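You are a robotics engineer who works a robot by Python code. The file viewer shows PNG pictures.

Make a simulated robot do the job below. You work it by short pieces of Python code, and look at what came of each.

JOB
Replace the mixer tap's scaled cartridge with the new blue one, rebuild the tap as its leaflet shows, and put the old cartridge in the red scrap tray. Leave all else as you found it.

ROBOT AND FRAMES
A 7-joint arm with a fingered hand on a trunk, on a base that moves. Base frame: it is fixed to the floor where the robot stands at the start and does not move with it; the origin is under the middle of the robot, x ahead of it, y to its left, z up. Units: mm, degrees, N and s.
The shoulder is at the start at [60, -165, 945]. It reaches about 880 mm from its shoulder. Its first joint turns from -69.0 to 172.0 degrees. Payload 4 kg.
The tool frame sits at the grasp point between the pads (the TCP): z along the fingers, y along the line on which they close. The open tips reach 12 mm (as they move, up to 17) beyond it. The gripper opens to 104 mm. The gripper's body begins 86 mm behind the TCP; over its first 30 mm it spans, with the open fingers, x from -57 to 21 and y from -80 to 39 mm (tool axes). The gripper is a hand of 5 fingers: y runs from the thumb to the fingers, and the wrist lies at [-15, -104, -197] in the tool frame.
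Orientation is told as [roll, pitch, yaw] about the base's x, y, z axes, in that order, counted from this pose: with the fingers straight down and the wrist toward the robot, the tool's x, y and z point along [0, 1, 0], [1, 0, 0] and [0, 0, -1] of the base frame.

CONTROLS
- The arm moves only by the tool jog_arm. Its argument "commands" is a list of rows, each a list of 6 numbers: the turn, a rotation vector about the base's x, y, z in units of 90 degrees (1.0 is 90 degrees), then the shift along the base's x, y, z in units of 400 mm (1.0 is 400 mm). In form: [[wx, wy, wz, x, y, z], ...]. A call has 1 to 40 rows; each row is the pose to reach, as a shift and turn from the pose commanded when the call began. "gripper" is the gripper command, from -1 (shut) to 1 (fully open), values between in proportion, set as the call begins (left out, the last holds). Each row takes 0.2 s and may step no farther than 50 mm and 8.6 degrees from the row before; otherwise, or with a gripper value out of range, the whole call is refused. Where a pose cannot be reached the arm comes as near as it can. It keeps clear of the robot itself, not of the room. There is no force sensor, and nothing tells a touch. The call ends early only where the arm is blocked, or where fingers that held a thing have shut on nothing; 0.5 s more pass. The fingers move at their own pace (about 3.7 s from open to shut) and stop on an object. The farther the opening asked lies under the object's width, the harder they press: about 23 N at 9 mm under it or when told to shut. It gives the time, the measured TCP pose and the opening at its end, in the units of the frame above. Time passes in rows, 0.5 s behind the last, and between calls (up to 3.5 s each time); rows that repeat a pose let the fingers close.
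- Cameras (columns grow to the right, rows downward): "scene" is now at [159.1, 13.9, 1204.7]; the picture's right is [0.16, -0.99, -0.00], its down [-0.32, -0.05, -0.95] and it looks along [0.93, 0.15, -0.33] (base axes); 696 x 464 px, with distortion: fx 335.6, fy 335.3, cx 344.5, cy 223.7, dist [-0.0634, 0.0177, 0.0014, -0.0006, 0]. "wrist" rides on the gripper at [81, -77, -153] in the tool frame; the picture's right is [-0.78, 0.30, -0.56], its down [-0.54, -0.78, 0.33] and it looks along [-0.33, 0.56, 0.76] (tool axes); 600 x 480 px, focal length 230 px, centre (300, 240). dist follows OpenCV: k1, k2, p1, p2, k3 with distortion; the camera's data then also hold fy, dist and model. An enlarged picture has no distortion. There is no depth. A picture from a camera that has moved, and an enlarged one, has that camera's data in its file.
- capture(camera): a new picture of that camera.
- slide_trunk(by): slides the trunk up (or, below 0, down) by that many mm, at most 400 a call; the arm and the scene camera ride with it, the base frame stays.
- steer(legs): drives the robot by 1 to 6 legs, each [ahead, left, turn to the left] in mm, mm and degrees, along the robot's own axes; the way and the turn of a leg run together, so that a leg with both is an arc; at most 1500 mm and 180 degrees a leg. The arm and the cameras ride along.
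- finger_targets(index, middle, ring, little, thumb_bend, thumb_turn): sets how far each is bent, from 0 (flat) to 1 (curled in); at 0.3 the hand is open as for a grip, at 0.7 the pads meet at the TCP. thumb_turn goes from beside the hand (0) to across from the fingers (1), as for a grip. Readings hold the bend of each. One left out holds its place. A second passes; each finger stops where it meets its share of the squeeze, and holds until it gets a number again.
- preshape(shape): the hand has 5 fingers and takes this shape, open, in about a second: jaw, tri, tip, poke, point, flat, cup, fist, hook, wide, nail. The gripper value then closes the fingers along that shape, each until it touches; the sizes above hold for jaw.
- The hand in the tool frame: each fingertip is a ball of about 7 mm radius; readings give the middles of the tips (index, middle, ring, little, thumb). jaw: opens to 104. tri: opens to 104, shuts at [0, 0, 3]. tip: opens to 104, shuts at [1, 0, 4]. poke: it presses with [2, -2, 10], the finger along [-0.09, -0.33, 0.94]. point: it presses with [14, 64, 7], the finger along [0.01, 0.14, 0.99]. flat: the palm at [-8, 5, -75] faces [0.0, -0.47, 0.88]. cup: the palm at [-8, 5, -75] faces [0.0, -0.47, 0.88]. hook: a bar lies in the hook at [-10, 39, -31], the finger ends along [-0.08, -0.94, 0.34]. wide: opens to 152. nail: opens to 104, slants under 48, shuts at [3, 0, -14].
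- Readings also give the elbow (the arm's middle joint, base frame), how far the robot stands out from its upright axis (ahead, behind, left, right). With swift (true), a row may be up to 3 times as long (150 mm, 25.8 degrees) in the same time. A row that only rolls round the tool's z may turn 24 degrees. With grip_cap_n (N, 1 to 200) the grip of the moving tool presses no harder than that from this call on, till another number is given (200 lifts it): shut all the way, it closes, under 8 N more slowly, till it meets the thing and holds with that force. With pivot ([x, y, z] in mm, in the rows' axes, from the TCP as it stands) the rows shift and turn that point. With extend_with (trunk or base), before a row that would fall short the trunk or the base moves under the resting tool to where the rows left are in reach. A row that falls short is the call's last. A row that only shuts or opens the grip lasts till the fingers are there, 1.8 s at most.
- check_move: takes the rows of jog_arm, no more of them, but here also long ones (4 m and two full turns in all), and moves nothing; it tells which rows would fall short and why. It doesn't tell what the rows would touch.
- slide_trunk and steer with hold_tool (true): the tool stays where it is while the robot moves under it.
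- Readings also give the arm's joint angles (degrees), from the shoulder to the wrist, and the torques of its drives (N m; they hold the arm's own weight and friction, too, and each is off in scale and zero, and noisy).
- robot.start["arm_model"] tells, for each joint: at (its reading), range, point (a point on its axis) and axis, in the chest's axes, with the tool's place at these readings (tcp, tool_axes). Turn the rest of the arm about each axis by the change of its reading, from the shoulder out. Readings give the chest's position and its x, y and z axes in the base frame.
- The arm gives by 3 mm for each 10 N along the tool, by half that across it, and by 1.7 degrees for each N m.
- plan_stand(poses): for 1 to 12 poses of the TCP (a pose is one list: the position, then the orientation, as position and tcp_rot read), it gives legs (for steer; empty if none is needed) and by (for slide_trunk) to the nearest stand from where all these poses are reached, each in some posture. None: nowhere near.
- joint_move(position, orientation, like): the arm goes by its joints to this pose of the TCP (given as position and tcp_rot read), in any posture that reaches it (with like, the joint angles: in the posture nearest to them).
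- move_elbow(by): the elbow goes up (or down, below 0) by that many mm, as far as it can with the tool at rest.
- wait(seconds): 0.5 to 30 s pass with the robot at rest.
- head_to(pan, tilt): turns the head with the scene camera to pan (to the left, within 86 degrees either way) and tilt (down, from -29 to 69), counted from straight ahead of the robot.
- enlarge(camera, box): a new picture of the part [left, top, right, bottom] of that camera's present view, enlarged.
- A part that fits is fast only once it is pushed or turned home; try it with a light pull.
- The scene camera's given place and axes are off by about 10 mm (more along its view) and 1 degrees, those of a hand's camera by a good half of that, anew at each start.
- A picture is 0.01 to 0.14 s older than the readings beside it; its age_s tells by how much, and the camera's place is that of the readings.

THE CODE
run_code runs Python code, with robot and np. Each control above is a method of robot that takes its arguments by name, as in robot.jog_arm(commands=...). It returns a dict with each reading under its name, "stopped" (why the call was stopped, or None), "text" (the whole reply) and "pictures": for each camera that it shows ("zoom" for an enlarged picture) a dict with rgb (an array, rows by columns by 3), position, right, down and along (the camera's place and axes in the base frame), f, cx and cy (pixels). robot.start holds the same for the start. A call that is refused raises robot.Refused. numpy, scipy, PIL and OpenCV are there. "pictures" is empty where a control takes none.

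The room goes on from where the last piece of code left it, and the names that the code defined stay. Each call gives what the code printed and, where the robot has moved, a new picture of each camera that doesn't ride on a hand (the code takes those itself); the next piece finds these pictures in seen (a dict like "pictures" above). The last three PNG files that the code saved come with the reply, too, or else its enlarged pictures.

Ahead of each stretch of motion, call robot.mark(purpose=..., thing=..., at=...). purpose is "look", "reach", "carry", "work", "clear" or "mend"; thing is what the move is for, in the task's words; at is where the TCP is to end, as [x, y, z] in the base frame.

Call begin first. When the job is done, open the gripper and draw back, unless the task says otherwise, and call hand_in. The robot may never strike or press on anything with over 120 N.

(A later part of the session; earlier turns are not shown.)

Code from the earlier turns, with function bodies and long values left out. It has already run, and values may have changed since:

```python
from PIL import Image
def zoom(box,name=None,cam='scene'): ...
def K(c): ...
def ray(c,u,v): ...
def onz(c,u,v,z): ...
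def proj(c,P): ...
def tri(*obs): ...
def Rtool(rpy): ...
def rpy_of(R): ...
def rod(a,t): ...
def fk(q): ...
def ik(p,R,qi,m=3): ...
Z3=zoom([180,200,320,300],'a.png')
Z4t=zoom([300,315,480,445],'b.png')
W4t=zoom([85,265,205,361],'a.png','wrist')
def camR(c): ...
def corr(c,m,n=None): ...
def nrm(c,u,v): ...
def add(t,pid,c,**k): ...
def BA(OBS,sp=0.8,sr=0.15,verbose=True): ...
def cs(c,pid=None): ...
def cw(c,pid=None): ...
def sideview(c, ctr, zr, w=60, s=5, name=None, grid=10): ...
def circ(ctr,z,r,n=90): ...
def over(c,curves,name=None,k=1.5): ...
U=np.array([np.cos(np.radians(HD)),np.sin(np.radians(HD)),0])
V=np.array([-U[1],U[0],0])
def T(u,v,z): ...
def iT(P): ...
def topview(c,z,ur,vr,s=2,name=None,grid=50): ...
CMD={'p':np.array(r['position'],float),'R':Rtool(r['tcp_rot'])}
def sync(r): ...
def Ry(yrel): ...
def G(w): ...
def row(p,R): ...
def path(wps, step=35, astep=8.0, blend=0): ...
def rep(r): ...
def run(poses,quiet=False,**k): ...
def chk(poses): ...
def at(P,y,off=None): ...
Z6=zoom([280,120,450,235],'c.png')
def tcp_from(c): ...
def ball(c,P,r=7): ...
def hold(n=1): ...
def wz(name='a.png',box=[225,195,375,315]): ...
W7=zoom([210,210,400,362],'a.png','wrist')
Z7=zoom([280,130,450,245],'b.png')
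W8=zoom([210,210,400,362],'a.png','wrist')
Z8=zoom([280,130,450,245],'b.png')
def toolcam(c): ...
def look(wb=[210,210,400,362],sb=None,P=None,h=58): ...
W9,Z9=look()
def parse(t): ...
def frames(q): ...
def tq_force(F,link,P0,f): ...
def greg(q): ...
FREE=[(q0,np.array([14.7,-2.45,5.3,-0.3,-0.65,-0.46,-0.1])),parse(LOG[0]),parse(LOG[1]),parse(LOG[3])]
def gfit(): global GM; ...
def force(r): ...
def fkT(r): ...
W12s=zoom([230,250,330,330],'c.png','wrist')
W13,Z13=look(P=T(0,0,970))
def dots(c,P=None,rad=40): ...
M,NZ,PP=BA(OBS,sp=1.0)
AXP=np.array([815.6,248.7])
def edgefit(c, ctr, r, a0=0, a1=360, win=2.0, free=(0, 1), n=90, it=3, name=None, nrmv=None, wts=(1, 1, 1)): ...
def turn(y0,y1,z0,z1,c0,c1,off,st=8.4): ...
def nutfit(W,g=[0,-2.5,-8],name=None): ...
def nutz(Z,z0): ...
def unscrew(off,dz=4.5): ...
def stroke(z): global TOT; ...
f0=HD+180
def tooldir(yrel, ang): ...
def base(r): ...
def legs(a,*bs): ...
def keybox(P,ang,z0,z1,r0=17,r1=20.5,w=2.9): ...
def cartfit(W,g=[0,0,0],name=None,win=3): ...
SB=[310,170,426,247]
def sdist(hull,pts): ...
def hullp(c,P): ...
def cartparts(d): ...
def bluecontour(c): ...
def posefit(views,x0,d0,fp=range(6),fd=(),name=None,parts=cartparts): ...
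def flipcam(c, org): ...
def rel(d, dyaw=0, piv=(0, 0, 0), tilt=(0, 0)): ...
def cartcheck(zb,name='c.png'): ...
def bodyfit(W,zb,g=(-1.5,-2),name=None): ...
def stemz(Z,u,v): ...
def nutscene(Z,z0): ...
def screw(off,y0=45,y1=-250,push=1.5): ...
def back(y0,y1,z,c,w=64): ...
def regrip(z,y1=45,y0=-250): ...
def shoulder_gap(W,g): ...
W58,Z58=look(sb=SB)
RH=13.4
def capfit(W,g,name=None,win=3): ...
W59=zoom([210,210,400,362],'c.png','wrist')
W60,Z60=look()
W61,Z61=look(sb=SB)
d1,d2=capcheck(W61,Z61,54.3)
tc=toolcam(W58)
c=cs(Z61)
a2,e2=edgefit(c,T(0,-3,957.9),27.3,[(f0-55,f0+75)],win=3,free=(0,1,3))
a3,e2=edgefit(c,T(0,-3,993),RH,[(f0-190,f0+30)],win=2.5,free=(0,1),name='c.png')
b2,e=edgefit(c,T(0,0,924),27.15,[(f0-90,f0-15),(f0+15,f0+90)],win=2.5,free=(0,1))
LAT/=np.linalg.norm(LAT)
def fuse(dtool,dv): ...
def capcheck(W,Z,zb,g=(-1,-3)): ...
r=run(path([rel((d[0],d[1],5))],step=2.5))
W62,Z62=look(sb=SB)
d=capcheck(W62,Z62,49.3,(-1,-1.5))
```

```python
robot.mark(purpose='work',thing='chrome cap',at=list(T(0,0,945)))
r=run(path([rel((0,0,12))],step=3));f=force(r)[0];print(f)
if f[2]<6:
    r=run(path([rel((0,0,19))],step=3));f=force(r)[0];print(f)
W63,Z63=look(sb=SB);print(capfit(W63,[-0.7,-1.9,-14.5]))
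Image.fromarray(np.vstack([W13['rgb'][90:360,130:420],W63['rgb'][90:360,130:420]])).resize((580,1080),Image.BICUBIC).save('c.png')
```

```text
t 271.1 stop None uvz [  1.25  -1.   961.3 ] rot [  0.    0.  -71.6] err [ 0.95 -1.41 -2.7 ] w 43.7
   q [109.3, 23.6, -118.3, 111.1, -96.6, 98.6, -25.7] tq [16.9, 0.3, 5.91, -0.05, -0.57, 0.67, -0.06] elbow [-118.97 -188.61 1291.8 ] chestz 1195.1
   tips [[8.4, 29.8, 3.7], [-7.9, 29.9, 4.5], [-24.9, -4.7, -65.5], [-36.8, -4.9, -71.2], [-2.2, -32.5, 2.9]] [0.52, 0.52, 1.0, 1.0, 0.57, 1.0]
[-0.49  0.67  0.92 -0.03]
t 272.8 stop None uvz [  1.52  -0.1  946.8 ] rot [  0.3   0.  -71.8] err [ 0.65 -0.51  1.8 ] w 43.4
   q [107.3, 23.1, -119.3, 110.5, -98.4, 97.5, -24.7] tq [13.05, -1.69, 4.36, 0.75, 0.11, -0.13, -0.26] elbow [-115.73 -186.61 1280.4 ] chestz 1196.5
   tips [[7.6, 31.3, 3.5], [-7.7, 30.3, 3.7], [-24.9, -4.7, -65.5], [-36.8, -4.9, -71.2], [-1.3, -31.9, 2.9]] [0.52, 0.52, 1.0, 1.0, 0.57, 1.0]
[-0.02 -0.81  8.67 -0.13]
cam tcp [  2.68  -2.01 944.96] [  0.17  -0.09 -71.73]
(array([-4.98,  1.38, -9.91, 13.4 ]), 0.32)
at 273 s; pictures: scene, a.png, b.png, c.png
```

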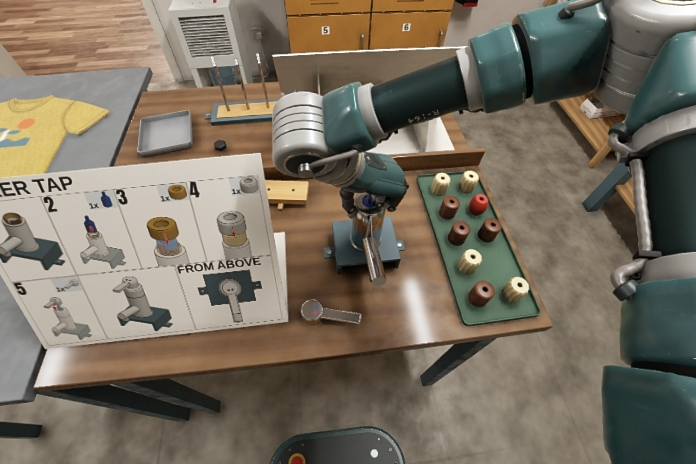

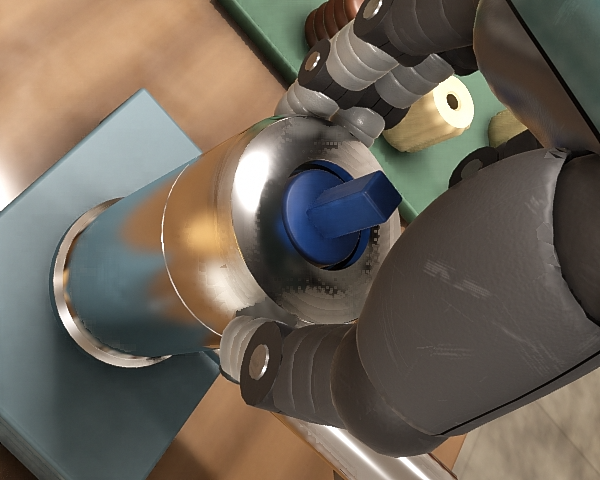

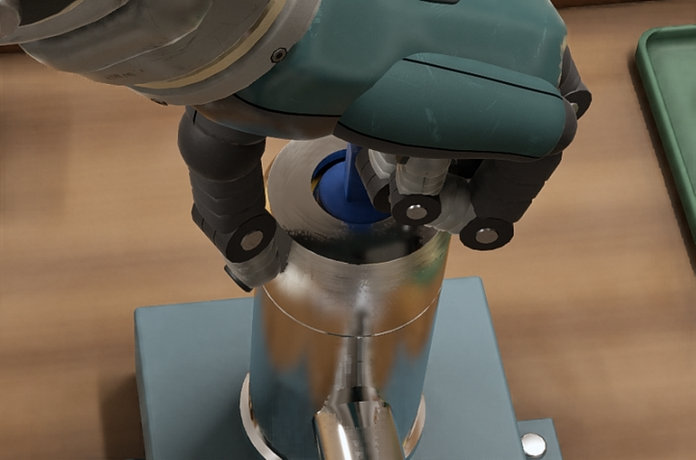

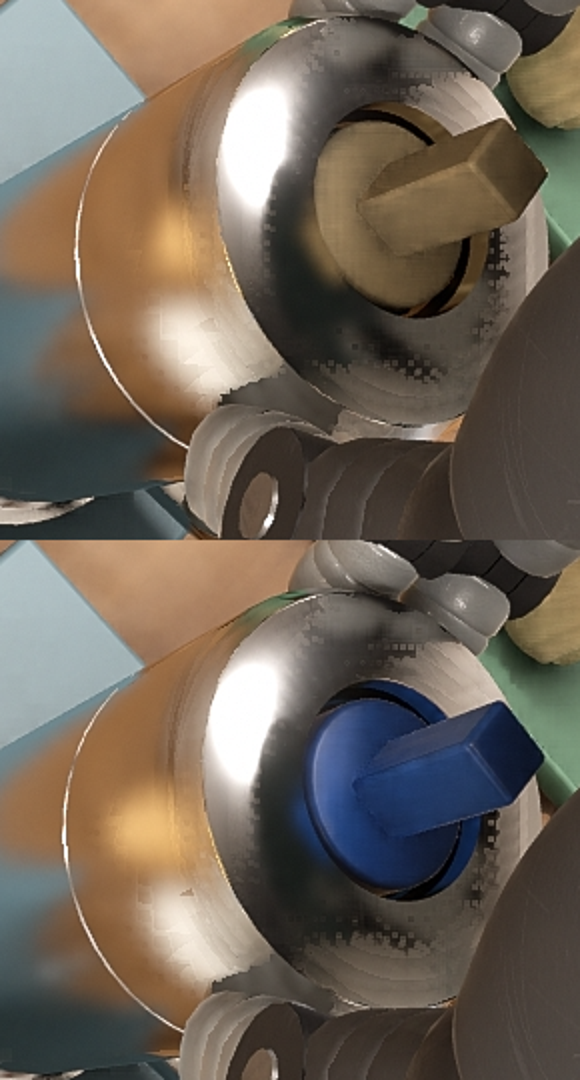

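```python
r=run(path([rel((0,0,-5.2))],step=2.8));print(force(r)[0])
W64,Z64=look(sb=SB)
Image.fromarray(np.vstack([W63['rgb'][90:360,130:420],W64['rgb'][90:360,130:420]])).resize((580,1080),Image.BICUBIC).save('c.png')
```

```text
t 273.4 stop None uvz [ -0.33   0.23 946.8 ] rot [ -0.1   0.1 -71.6] err [-1.05 -1.31 -3.4 ] w 43.4
   q [107.5, 23.2, -119.2, 110.7, -98.1, 97.6, -24.8] tq [17.76, -0.33, 6.76, 0.49, -0.07, 0.85, -0.07] elbow [-115.73 -186.61 1280.4 ] chestz 1195.3
   tips [[7.6, 31.3, 3.5], [-7.7, 30.3, 3.7], [-24.9, -4.7, -65.5], [-36.8, -4.9, -71.2], [-1.3, -31.9, 2.9]] [0.52, 0.52, 1.0, 1.0, 0.55, 1.0]
[ 1.11 -1.9  -2.41  0.07]
cam tcp [  2.    -0.77 946.35] [  0.05   0.12 -71.53]
at 273 s; pictures: scene, a.png, b.png, c.png
```

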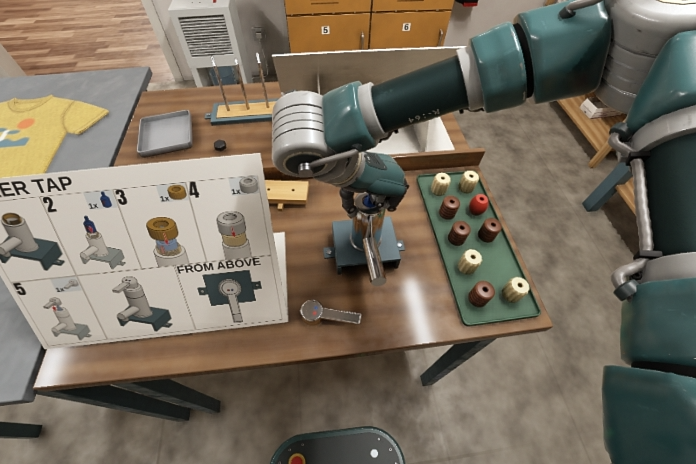

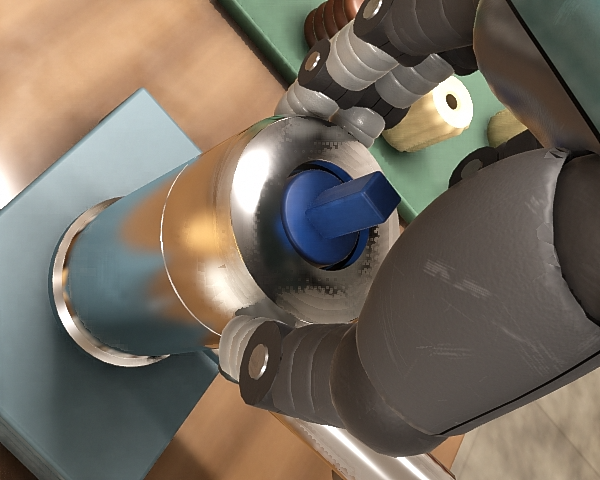

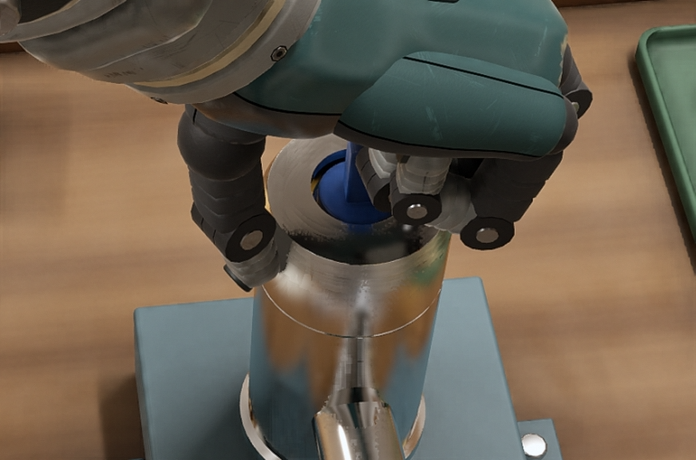

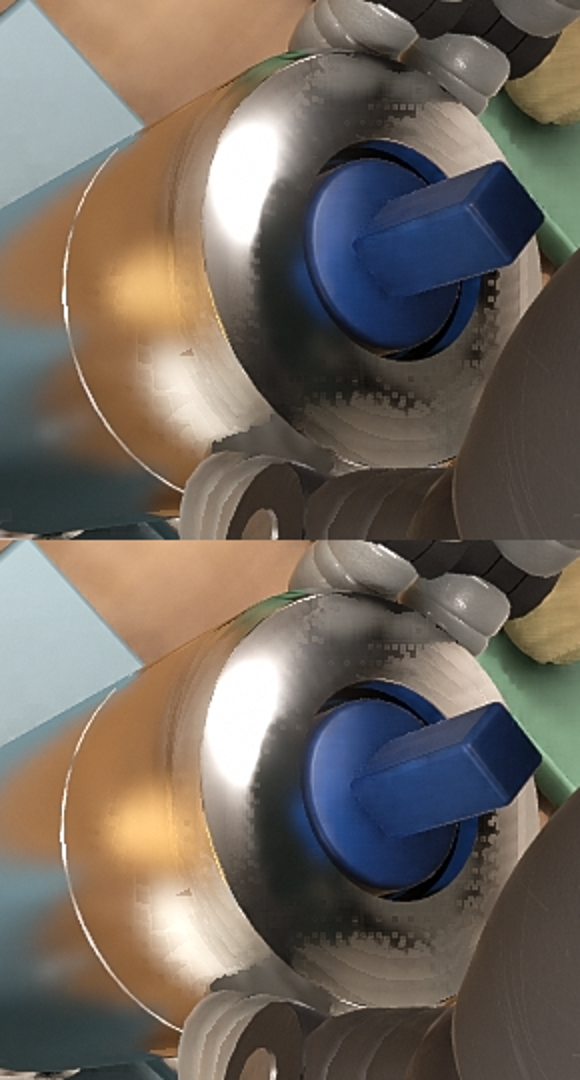

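```python
hub=(PP['red2']+PP['blue2'])/2+7.0*Ry(-20.3)[:,0];LEV=(*iT(hub)[:2],-20.2);print(LEV)
p=CMD['p'].copy()
ps=path([(p+[0,0,58],Ry(-70),22),at(T(-55,40,1012),-52),at(T(-120,104,930),-26),at(T(*LEV[:2],858),LEV[2])+(25,)],blend=1)
chk(ps+[at(T(*LEV[:2],815),LEV[2])])
robot.mark(purpose='clear',thing='chrome cap',at=list(p+[0,0,58]))
r=run(hold(1),gripper=G(74),quiet=True)
robot.mark(purpose='reach',thing='tap lever',at=list(T(*LEV[:2],817)))
r=run(ps[:3],quiet=True)
W65=zoom([230,250,330,330],'c.png','wrist')
r=run(ps[3:],gripper=G(60));FREE.append(parse(r['text']));gfit()
W66,Z66=look(sb=SB)
def dotsub(c,P,rad=45):
    # colour-weighted centres of the red and the blue dot
    out=[];im=c['rgb'].astype(float);d=dots(c,P,rad);yy,xx=np.mgrid[:im.shape[0],:im.shape[1]]
    for k,q in enumerate(d):
        s=im[...,0]-(im[...,1]+im[...,2])/2 if k==0 else im[...,2]-im[...,0]
        for _ in range(2):
            m=(xx-q[0])**2+(yy-q[1])**2<(c['f']/726*15)**2;top=np.percentile(s[m],85);lo=np.percentile(s[m],20);w=np.clip(((s-lo)/(top-lo)-.3)/.4,0,1)*m
            q=((w*xx).sum()/w.sum(),(w*yy).sum()/w.sum())
        out.append(q)
    return out
def levdots(W,z,g=(0,0)):
    tc=toolcam(W);d=dotsub(W,proj(tc,[g[0]-7,g[1],z])[0],int(45*W['f']/726));a=onz(tc,*d[0],z);b=onz(tc,*d[1],z);v=(b-a)[:2];L=np.linalg.norm(v);v/=L
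    return (a+b)[:2]/2+7*np.array([v[1],-v[0]]),round(np.degrees(np.arctan2(-v[0],v[1])),2),round(L,2),np.array(d).ravel()
pz=tcp_from(W66)[0][2]
print(levdots(W66,pz-825.8));print(levdots(W7,-8.3),levdots(W8,-8.3),levdots(W9,-8.3),sep='\n')
```

```text
(np.float64(-123.34051966138372), np.float64(112.9220803337383), -20.2)
every row is in reach
fingertips at the last pose, as now bent (base frame): [[677.0, 285.0, 809.0], [681.0, 270.0, 809.0], [652.0, 244.0, 879.0], [654.0, 233.0, 884.0], [618.0, 261.0, 810.0]]
t 278.7 stop None uvz [-123.22  113.48  854.9 ] rot [  0.1   0.2 -20.3] err [-0.09  0.04 -3.1 ] w 61.0
   q [93.3, 9.5, -123.4, 130.5, -130.9, 94.4, -31.3] tq [14.38, -0.68, 4.87, 1.96, -0.58, 0.61, -0.05] elbow [ -83.25 -106.73 1201.2 ] chestz 1195.5
   tips [[8.8, 37.1, 4.4], [-9.0, 36.5, 4.5], [-24.6, -6.9, -54.9], [-36.9, -7.3, -62.0], [0.0, -38.3, 3.4]] [0.47, 0.47, 0.95, 0.96, 0.47, 1.0]
cam tcp [-120.03  114.63  854.31] [  0.13   0.21 -20.21]
(array([-1.88, -1.32]), np.float64(-1.62), np.float64(10.05), array([251.97, 270.52, 262.18, 238.83]))
(array([1.25, 0.39]), np.float64(-1.15), np.float64(9.85), array([322.77, 236.9 , 332.49, 202.21]))
(array([1.71, 0.05]), np.float64(-1.16), np.float64(9.79), array([321.02, 237.12, 330.75, 202.58]))
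(array([1.99, 0.15]), np.float64(-1.17), np.float64(9.96), array([320.2 , 236.52, 330.11, 201.38]))
at 279 s; pictures: scene, c.png, a.png, b.png
```

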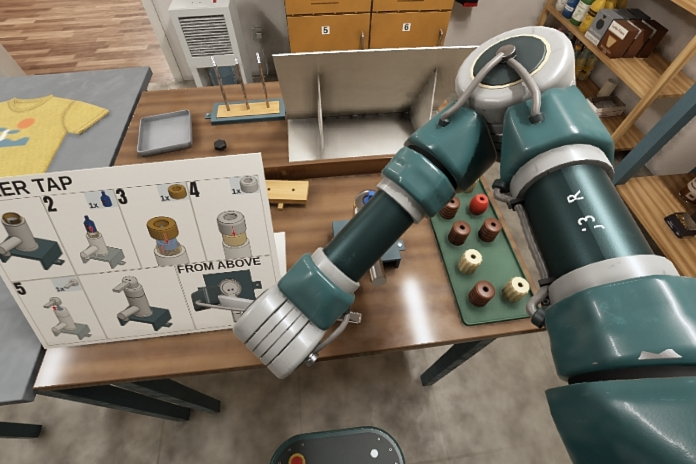

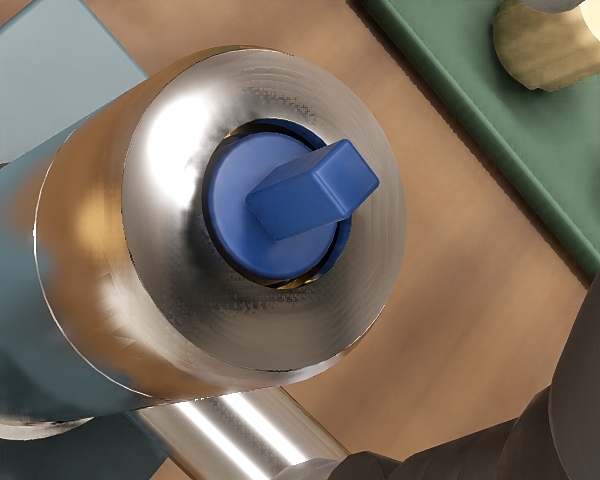

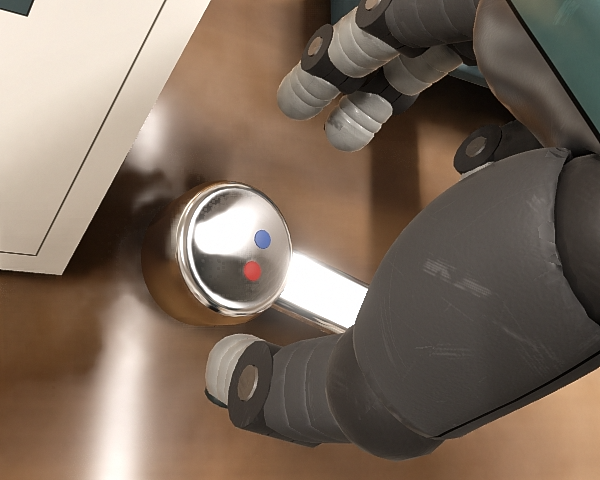

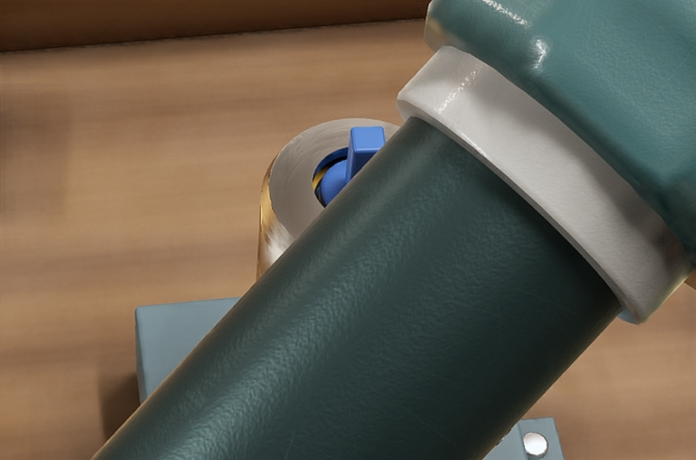

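```python
for W,pts in ((W65,[(345,139),(380,182),(349,218),(314,172)]),(W12s,[(303,184),(337,224),(305,262),(271,221)])):
    q=np.array([iT(onz(cw(W),*a,978)) for a in pts]);an=[(np.degrees(np.arctan2(*(q[i]-q[i-1])[1::-1]))+45)%90-45 for i in range(4)];print(q.mean(0),np.array(an),np.mean(an))
r=run(path([rel((-2.3,-1.5,36.8))],step=13));print(force(r)[0]);FREE.append(parse(r['text']));gfit()
W67=zoom([210,210,400,362],'c.png','wrist');x=levdots(W67,-8.3);print(x)
if np.hypot(*x[0])<2.5:
    r=run(hold(1),gripper=-1);print(force(r)[0])
W68,Z68=look();print(levdots(W68,-8.3))
```

```text
[ -1.23  -1.43 978.  ] [-1.08 -1.16 -0.36 -3.54] -1.5372367039394526
[ -1.56  -0.5  978.  ] [ 1.21 -0.02  0.5  -1.06] 0.15619135463609446
t 279.8 stop None uvz [-126.74  113.51  818.9 ] rot [  0.1   0.2 -20.4] err [-2.14  0.65 -2.3 ] w 61.0
   q [86.4, 9.9, -125.4, 127.5, -137.4, 95.5, -31.8] tq [13.97, -0.25, 4.67, 3.05, -0.58, 0.61, -0.08] elbow [ -88.27 -112.98 1165.1 ] chestz 1195.5
   tips [[8.8, 37.1, 4.4], [-9.0, 36.5, 4.5], [-24.6, -6.9, -54.9], [-36.9, -7.3, -62.0], [0.0, -38.3, 3.4]] [0.47, 0.47, 0.95, 0.96, 0.47, 1.0]
[-0.58  0.13  1.69 -0.04]
(array([0.47, 1.75]), np.float64(-1.52), np.float64(10.0), array([326.67, 233.67, 336.17, 198.64]))
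t 281.7 stop None uvz [-126.83  113.21  818.7 ] rot [  0.2   0.3 -20.4] err [-2.04  0.35 -2.5 ] w 30.3
   q [86.4, 10.0, -125.5, 127.5, -137.5, 95.5, -31.8] tq [14.72, -0.59, 5.6, 2.96, -0.57, 0.74, -0.06] elbow [ -88.27 -112.98 1165.1 ] chestz 1195.5
   tips [[10.7, 20.8, 3.6], [-7.8, 22.2, 2.1], [-24.6, -6.3, -61.7], [-35.9, -8.0, -66.8], [-1.4, -25.5, 2.6]] [0.59, 0.59, 0.99, 1.0, 0.56, 1.0]
[-0.22 -0.19 -0.74  0.01]
cam tcp [-124.24  113.23  817.62] [  0.24   0.32 -20.19]
(array([-0.22, -2.58]), np.float64(-8.56), np.float64(9.95), array([326.78, 248.19, 332.6 , 210.71]))
at 282 s; pictures: scene, c.png, a.png, b.png
```

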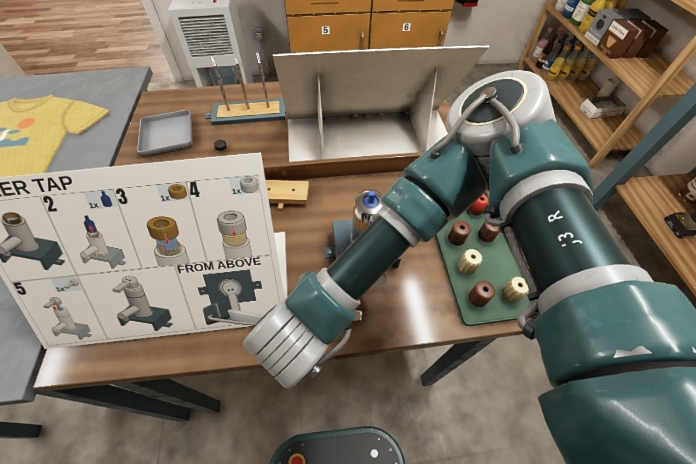

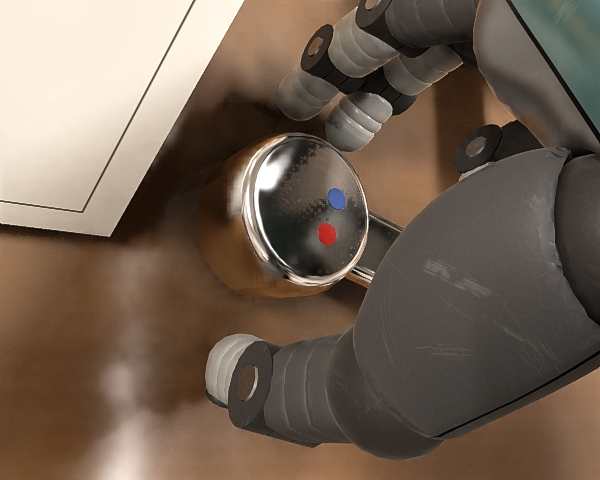

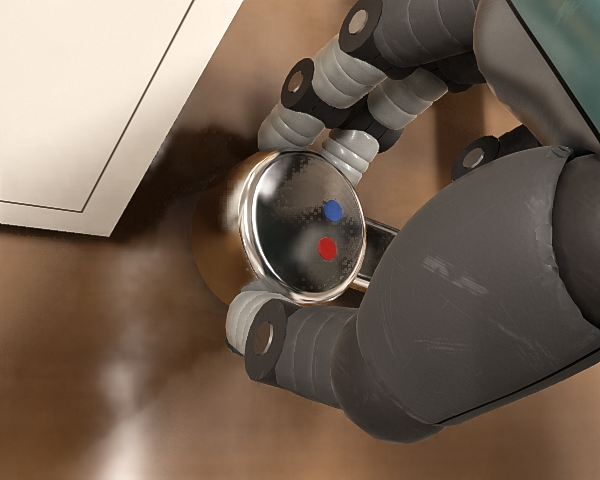

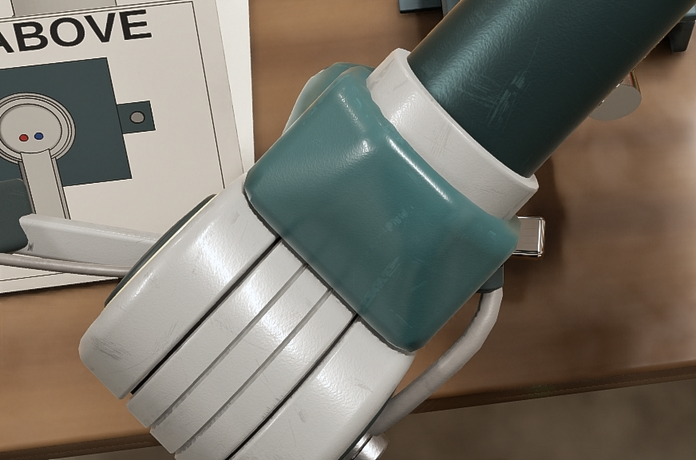

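```python
p=CMD['p'].copy();LO=[-0.2,-2.6,0]
ps=path([(p+[0,0,20],Ry(-20.2),10),at(T(-122,105,935),-25,LO),at(T(-50,35,1022),-65,LO),at(T(0,0,1016),-97.5,LO),at(T(0,0,1004),-97.5,LO)+(6,)],blend=1)
robot.mark(purpose='carry',thing='tap lever',at=list(T(0,0,978)))
r=run(ps);print(force(r)[0]);FREE.append(parse(r['text']));gfit()
W69,Z69=look(sb=SB);print(levdots(W69,-8.3))
W69z=zoom([230,240,340,328],'c.png','wrist')
```

```text
t 285.6 stop None uvz [  -0.32   -3.57 1001.8 ] rot [  0.2   0.  -97.2] err [ 0.41 -0.89 -2.2 ] w 29.6
   q [116.2, 19.1, -122.0, 101.6, -76.3, 100.6, -11.9] tq [17.84, 0.08, 6.02, -1.16, -0.43, 0.91, -0.07] elbow [-125.27 -165.44 1332.5 ] chestz 1195.8
   tips [[9.0, 21.8, 3.7], [-7.0, 22.1, 4.2], [-25.2, -5.1, -65.3], [-36.4, -5.9, -70.0], [1.8, -25.8, 3.0]] [0.59, 0.59, 1.0, 1.0, 0.55, 1.0]
[-0.2   0.36 -1.13 -0.05]
cam tcp [   0.58   -5.25 1000.54] [  0.25   0.07 -97.18]
(array([ 0.3 , -2.71]), np.float64(-7.08), np.float64(9.96), array([324.51, 248.21, 331.2 , 210.96]))
at 286 s; pictures: scene, a.png, b.png, c.png
```

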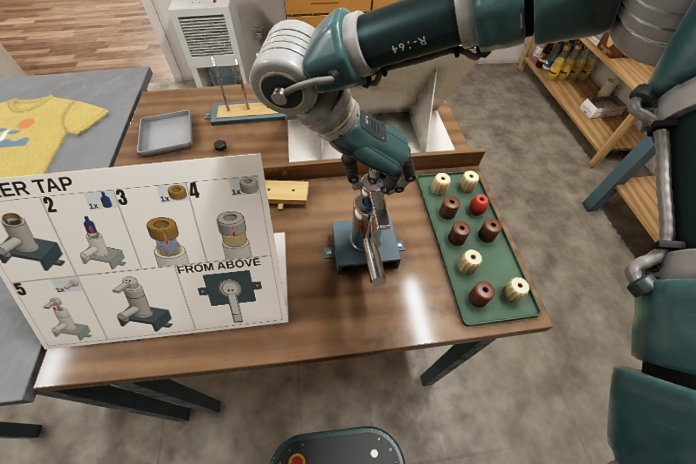

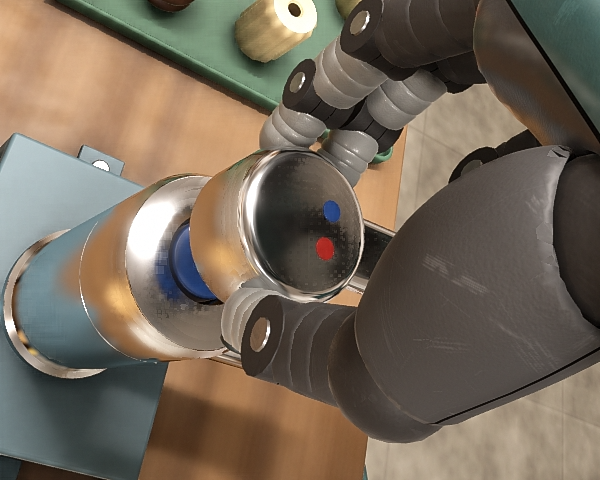

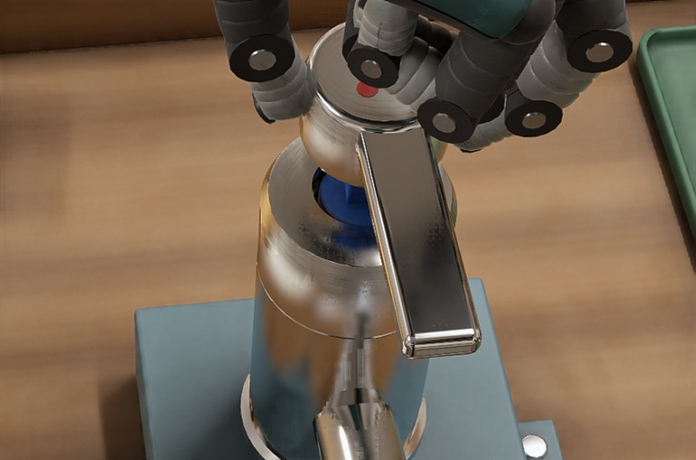

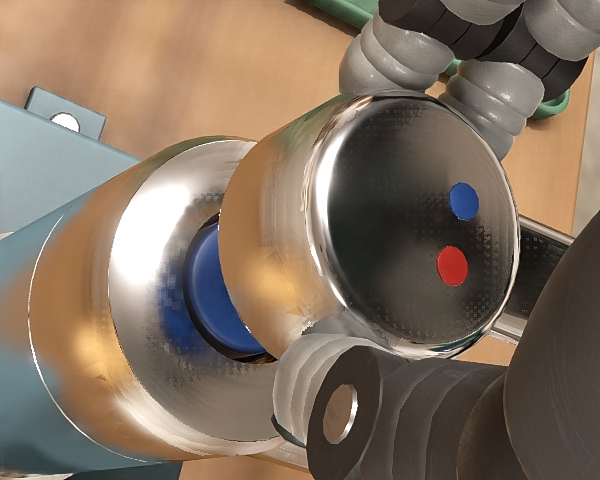

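```python
def regW(W,name=None):
    c=cw(W);a=np.degrees(np.arctan2(*(c['position'][:2]-AXP)[::-1]))
    b,e=edgefit(c,T(0,0,924.3),27.35,[(a-62,a+62)],win=2.5,free=(0,1),name=name)
    k,e2=edgefit(c,np.r_[b[:2],957.5],25.3,[(a-70,a+70)],win=1.5,free=(2,3))
    d=dict(c);d['position']=c['position']-np.r_[b[:2]-AXP,0];print('  regW',iT(b[:3]),e,k[2:],e2);return d
def regS(Z,name=None):
    c=cs(Z);b,e=edgefit(c,T(0,0,924.3),27.35,[(f0-88,f0-8),(f0+55,f0+75)],win=2,free=(0,1),name=name)
    d=dict(c);d['position']=c['position']-np.r_[b[:2]-AXP,0];print('  regS',iT(b[:3]),e);return d
def reddot(Z,P):
    return dots(Z,P,25)[0]
w=regW(W7);s=regS(Z6);rd=reddot(Z6,(308,284));P,e=tri((w,*levdots(W7,-8.3)[3][:2]),(s,*rd));print('seated red',iT(P),e,rd);RED0=iT(P)
print('seated end',[iT(tri((cs(Z4t,'s4'),*a),(cw(W4t,'w4'),*b_),(cs(Z3,'s3'),*c_))[0]) for a,b_,c_ in (((349,244),(143,372),(341,150)),)])
w=regW(W69z,'a.png');s=regS(Z69,'b.png');dd=levdots(W69z,-8.3,(0,-2.5));print(dd)
Image.fromarray(Z69['rgb'][60:120,337:397]).resize((600,600),Image.BICUBIC).save('c.png')
P,e=tri((w,*dd[3][:2]),(s,367,88.5));print('now red',iT(P),e)
for Z,a in ((Z7,(343.5,407)),(Z8,(353,342)),(Z69,(441,343))):
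    c=cs(Z);print([iT(onz(c,*a,z)) for z in ((989,) if Z is Z7 else (1029,) if Z is Z8 else (1011.5,))])
```

```text
regW [  0.14   0.62 924.3 ] 0.18 [956.38  25.59] 0.16
  regS [ -0.39  -0.03 924.3 ] 0.52
seated red [ -6.55   4.95 985.54] [0.3, 0.3] (np.float64(308.0438596491228), np.float64(283.7368421052632))
seated end [array([-86.96,  -0.74, 986.96])]
  regW [  0.33  -0.92 924.3 ] 0.15 [957.13  25.61] 0.04
  regS [  0.64   0.38 924.3 ] 0.32
(array([ 0.24, -2.74]), np.float64(-7.17), np.float64(9.96), array([451.75, 265.5 , 463.23, 201.11]))
now red [  -7.29    2.49 1007.24] [0.2, 0.2]
[array([-87.33,  -0.43, 989.  ])]
[array([ -87.19,   -0.81, 1029.  ])]
[array([ -88.36,   -0.62, 1011.5 ])]
at 286 s; pictures: a.png, b.png, c.png
```

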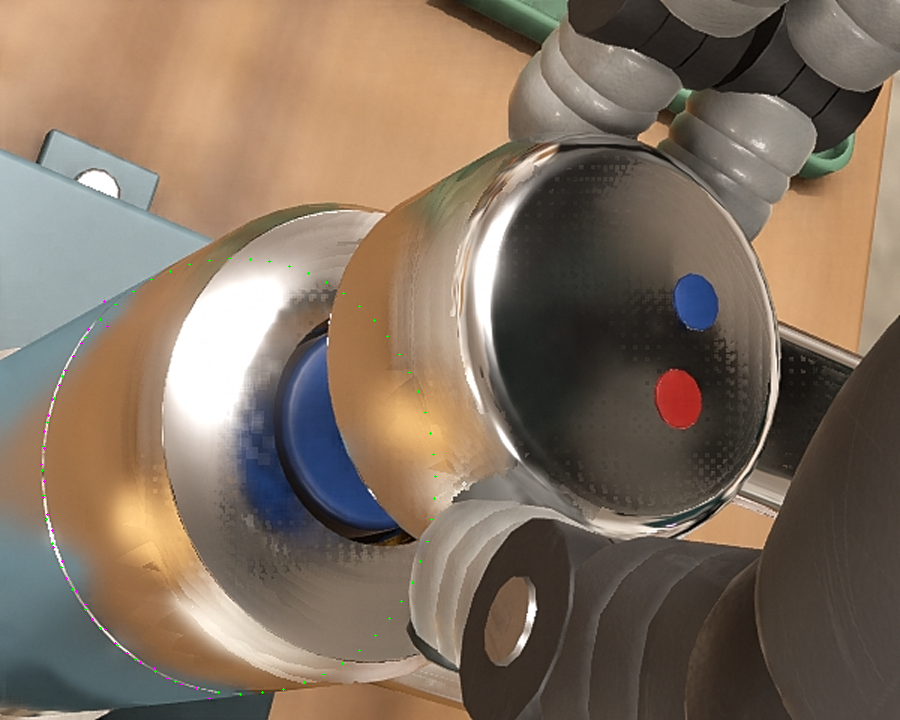

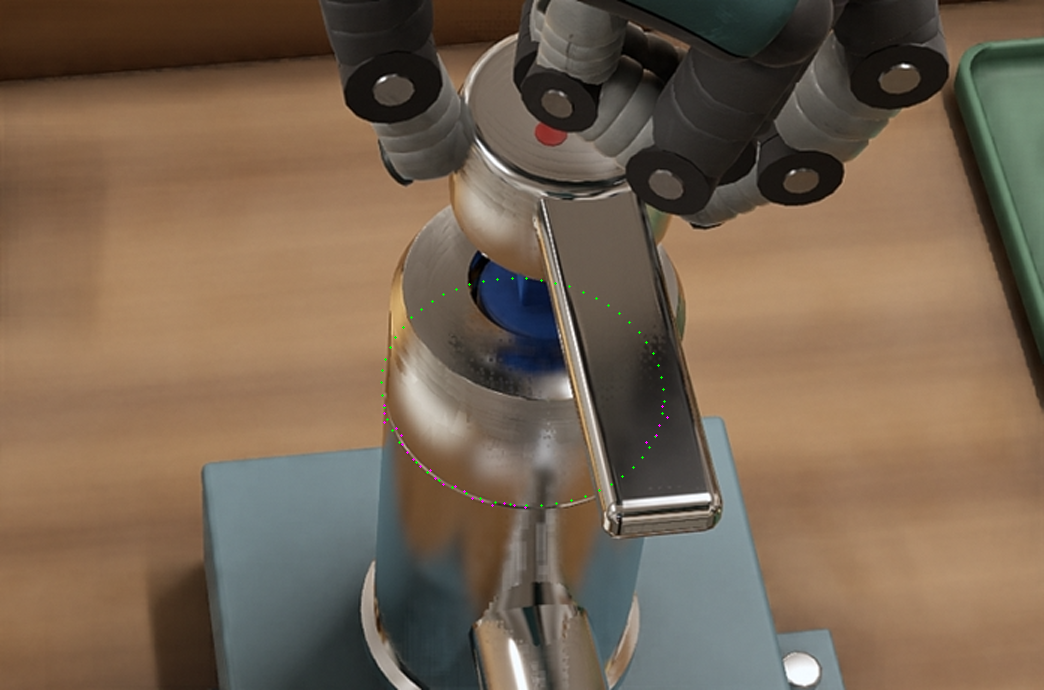

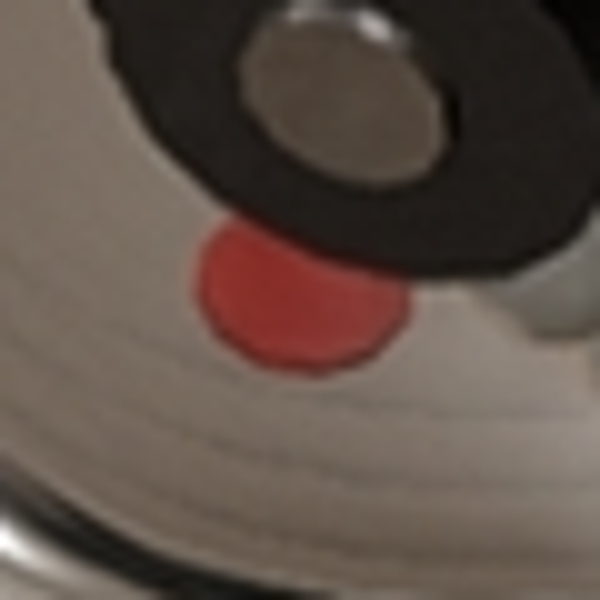

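```python
def reluv(du,dv,dz,dyaw=0):
    d=CMD['R'].T@(du*U+dv*V);return rel((d[0],d[1],dz),dyaw,LO)
def levcheck():
    W=zoom([230,240,340,328],'a.png','wrist');Z=zoom(SB,'b.png');w=regW(W);s=regS(Z);dd=levdots(W,-8.3,(0,-2.5));print(dd)
    pz=tcp_from(W)[0][2];P0=onz(w,*dd[3][:2],pz+6.8)
    k,e=edgefit(s,P0,2.75,[(f0-100,f0+70)],win=1.5,free=(0,1),n=60,wts=(0.3,1,1))
    P,e2=tri((w,*dd[3][:2]),(s,*proj(s,k[:3])[0]));print('red',iT(P),'wrist only',iT(P0),e,e2,'to go',RED0-iT(P));return RED0-iT(P),W,Z
r=run(path([reluv(0.7,2.2,3,0.4)],step=2));print(force(r)[0])
d,W70,Z70=levcheck()
```

```text
t 286.4 stop None uvz [  0.1   -0.56 999.7 ] rot [  0.3   0.  -97.2] err [-0.3 -0.4 -1.3] w 29.6
   q [115.8, 18.8, -122.0, 101.3, -76.5, 100.5, -11.7] tq [17.67, -0.15, 5.84, -0.94, -0.32, 0.9, -0.04] elbow [-124.39 -161.41 1329.2 ] chestz 1195.8
   tips [[9.0, 21.8, 3.7], [-7.0, 22.1, 4.2], [-25.2, -5.1, -65.3], [-36.4, -5.9, -70.0], [1.8, -25.8, 3.0]] [0.59, 0.59, 1.0, 1.0, 0.55, 1.0]
[ 0.12  0.1  -0.61 -0.01]
  regW [  1.04  -0.05 924.3 ] 0.15 [956.4   25.54] 0.08
  regS [  0.46  -0.53 924.3 ] 0.48
(array([ 0.24, -2.74]), np.float64(-7.19), np.float64(9.96), array([451.76, 265.5 , 463.21, 201.12]))
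red [  -5.87    4.67 1004.58] wrist only [  -6.59    4.03 1003.54] 0.05 [0.2, 0.2] to go [ -0.68   0.28 -19.04]
at 286 s; pictures: scene, a.png, b.png
```

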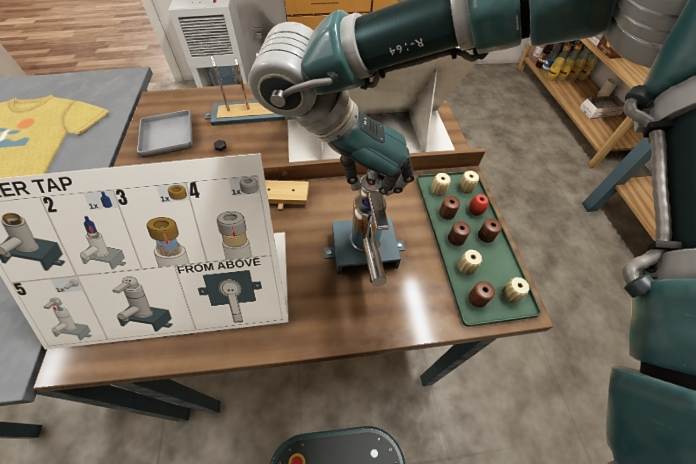

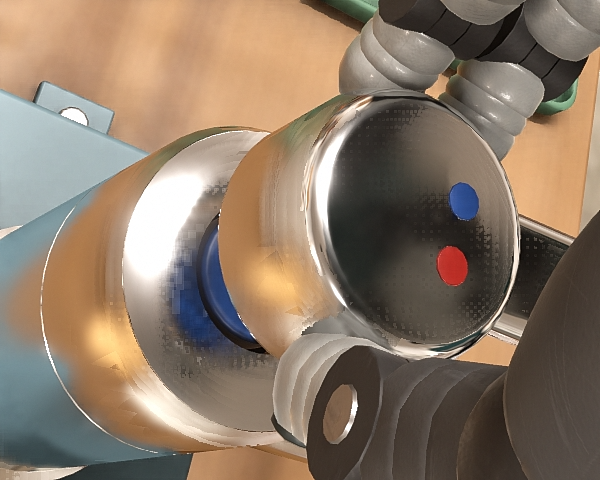

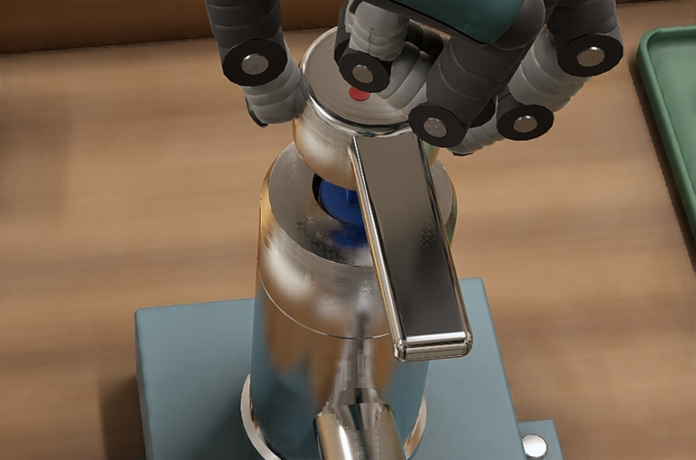

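```python
robot.mark(purpose='work',thing='tap lever',at=list(T(0,0,978)))
a=reluv(-0.4,-0.1,2);r=run([a]+[(a[0]-[0,0,2.3*i],a[1]) for i in (1,2,3)]);f=force(r)[0];print(f)
d,W71,Z71=levcheck()
```

```text
t 287.6 stop None uvz [ -0.84  -2.23 989.9 ] rot [  0.2   0.  -97.2] err [ 0.16 -1.99 -2.2 ] w 29.6
   q [114.9, 18.6, -122.4, 101.3, -77.1, 99.9, -11.3] tq [18.89, -0.52, 6.4, -1.24, -0.54, 0.6, 0.04] elbow [-121.28 -162.38 1325.2 ] chestz 1195.7
   tips [[9.0, 21.8, 3.7], [-7.0, 22.1, 4.2], [-25.2, -5.1, -65.3], [-36.4, -5.9, -70.0], [1.8, -25.8, 3.0]] [0.59, 0.59, 1.0, 1.0, 0.55, 1.0]
[-1.99 -0.43 -1.77  0.05]
  regW [ -0.03  -0.2  924.3 ] 0.15 [956.52  25.58] 0.07
  regS [  0.4   -0.64 924.3 ] 0.32
(array([ 0.21, -2.59]), np.float64(-6.95), np.float64(9.96), array([452.07, 264.84, 463.74, 200.56]))
red [ -6.99   4.8  997.08] wrist only [ -7.5    4.29 996.35] 0.06 [0.2, 0.2] to go [  0.44   0.15 -11.53]
at 288 s; pictures: scene, a.png, b.png
```

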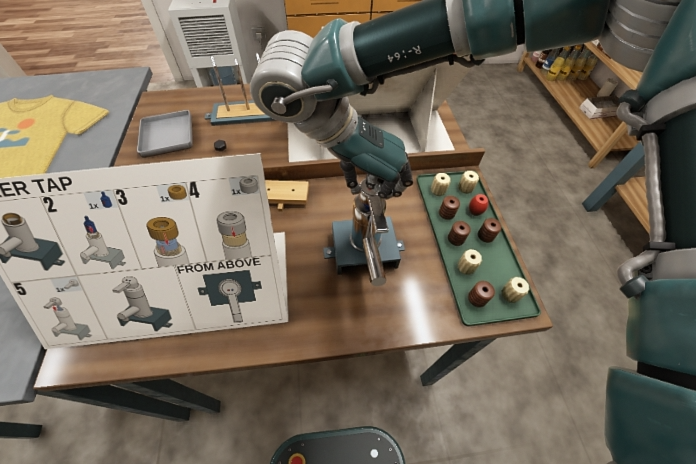

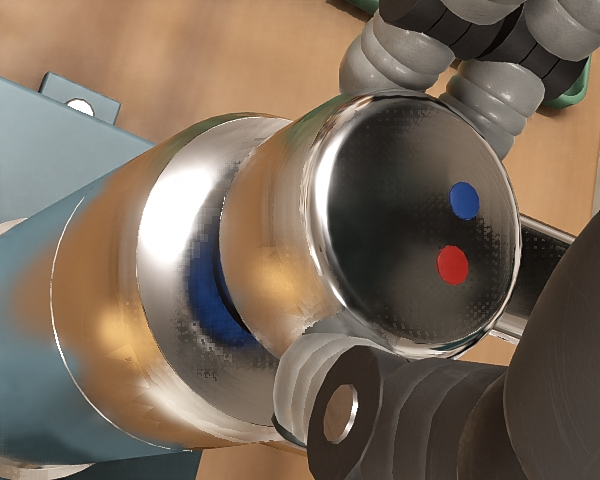

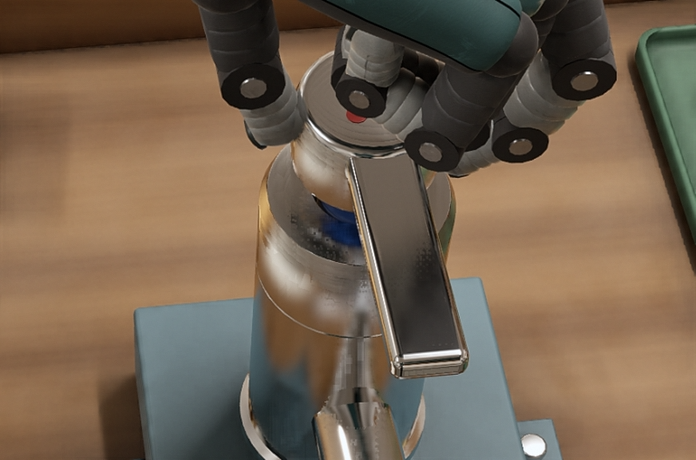

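```python
r=run(path([reluv(0,0,16.5)],step=2.8));f=force(r)[0];print(f)
d,W72,Z72=levcheck()
```

```text
t 288.9 stop None uvz [ -0.2   -1.33 978.7 ] rot [  0.4   0.1 -97.3] err [ 0.16 -0.89  3.1 ] w 29.7
   q [113.6, 18.3, -122.9, 101.1, -78.1, 99.0, -10.6] tq [14.43, -0.41, 4.59, -0.93, -0.34, -0.4, -0.16] elbow [-119.77 -157.82 1316.2 ] chestz 1196.0
   tips [[9.0, 21.8, 3.7], [-8.0, 22.1, 3.2], [-25.2, -5.1, -65.3], [-36.4, -5.9, -70.0], [1.8, -25.8, 3.0]] [0.58, 0.59, 1.0, 1.0, 0.55, 1.0]
[-2.3   0.24  8.52 -0.05]
  regW [ -0.5   -0.67 924.3 ] 0.07 [957.92  25.98] 0.11
  regS [ -0.43  -0.55 924.3 ] 0.3
(array([ 0.05, -2.2 ]), np.float64(-6.86), np.float64(9.97), array([453.55, 262.93, 465.25, 198.79]))
red [ -6.63   4.67 986.24] wrist only [ -7.24   3.97 985.36] 0.15 [0.3, 0.3] to go [ 0.08  0.28 -0.7 ]
at 289 s; pictures: scene, a.png, b.png
```

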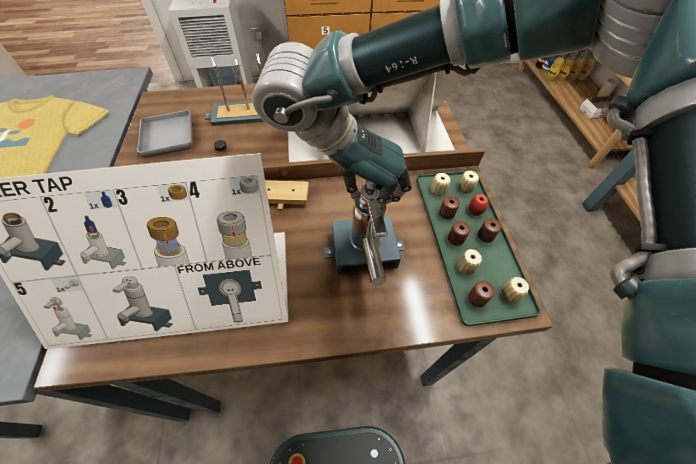

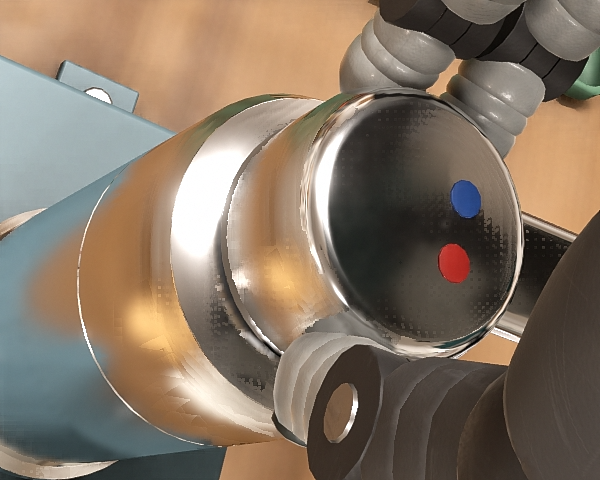

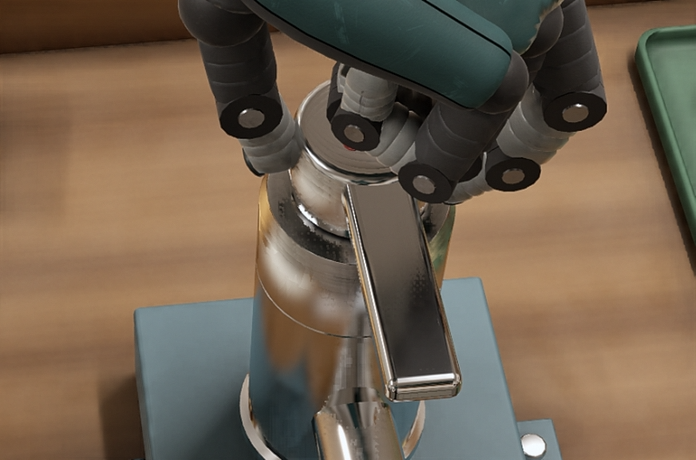

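```python
def levz(W,g=(0,-2)):
    c=cw(W);a=np.degrees(np.arctan2(*(c['position'][:2]-AXP)[::-1]))
    b,e=edgefit(c,T(0,0,956.7),25.6,[(a-55,a+25)],win=1.5,free=(0,1));b2,e2=edgefit(c,T(0,0,924.3),27.35,[(a-55,a+40)],win=2,free=(0,1))
    dd=levdots(W,-8.3,g)[3];o,d=ray(c,(dd[0]+dd[2])/2,(dd[1]+dd[3])/2);out=[]
    for q in (b,b2):
        t=q[:2]-7*U[:2];s=(t-o[:2])@d[:2]/(d[:2]@d[:2]);out.append(round((o+s*d)[2],2))
    return out,e,e2
W72b=zoom([210,210,400,362],None,'wrist')
print('start',levz(W7,(1,0)),'now',levz(W72b),levz(W72))
Image.fromarray(np.vstack([W7['rgb'][110:370,90:390],W72b['rgb'][110:370,90:390]])).resize((600,1040),Image.BICUBIC).save('c.png')
```

```text
start ([np.float64(984.86), np.float64(984.76)], 0.05, 0.08) now ([np.float64(986.19), np.float64(986.38)], 0.08, 0.19) ([np.float64(986.09), np.float64(986.32)], 0.07, 0.07)
at 289 s; pictures: c.png
```

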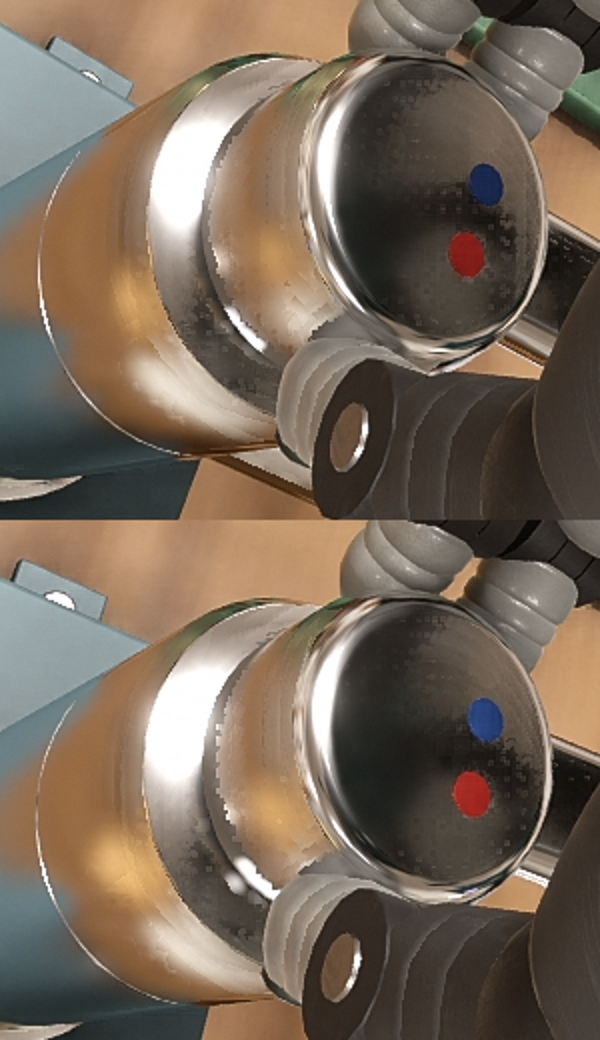

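```python
r=run(path([reluv(0,0,4)],step=2));f=force(r)[0];print(f)
W73,Z73=look(sb=SB);print(levz(W73),levdots(W73,-8.3,(0,-2)))
Image.fromarray(np.vstack([W72b['rgb'][110:370,90:390],W73['rgb'][110:370,90:390]])).resize((600,1040),Image.BICUBIC).save('c.png')
```

```text
t 289.7 stop None uvz [  0.36  -1.23 977.4 ] rot [  0.7   0.1 -97.3] err [ 0.56 -0.49  5.8 ] w 30.3
   q [113.4, 18.3, -122.9, 100.9, -78.4, 98.9, -10.7] tq [10.19, -1.37, 2.87, -0.16, -0.12, -1.31, -0.26] elbow [-120.64 -160.26 1316.5 ] chestz 1196.1
   tips [[9.0, 21.8, 3.7], [-9.0, 21.9, 3.7], [-24.8, -4.3, -64.3], [-36.9, -5.3, -69.5], [1.1, -24.4, 2.8]] [0.59, 0.59, 1.0, 1.0, 0.55, 1.0]
[-2.47  0.46 17.95 -0.1 ]
cam tcp [  1.53  -2.98 976.05] [  0.59   0.16 -97.12]
([np.float64(985.42), np.float64(985.4)], 0.11, 0.19) (array([-0.65, -1.63]), np.float64(-6.6), np.float64(10.04), array([328.34, 246.41, 335.21, 209.22]))
at 290 s; pictures: scene, a.png, b.png, c.png
```

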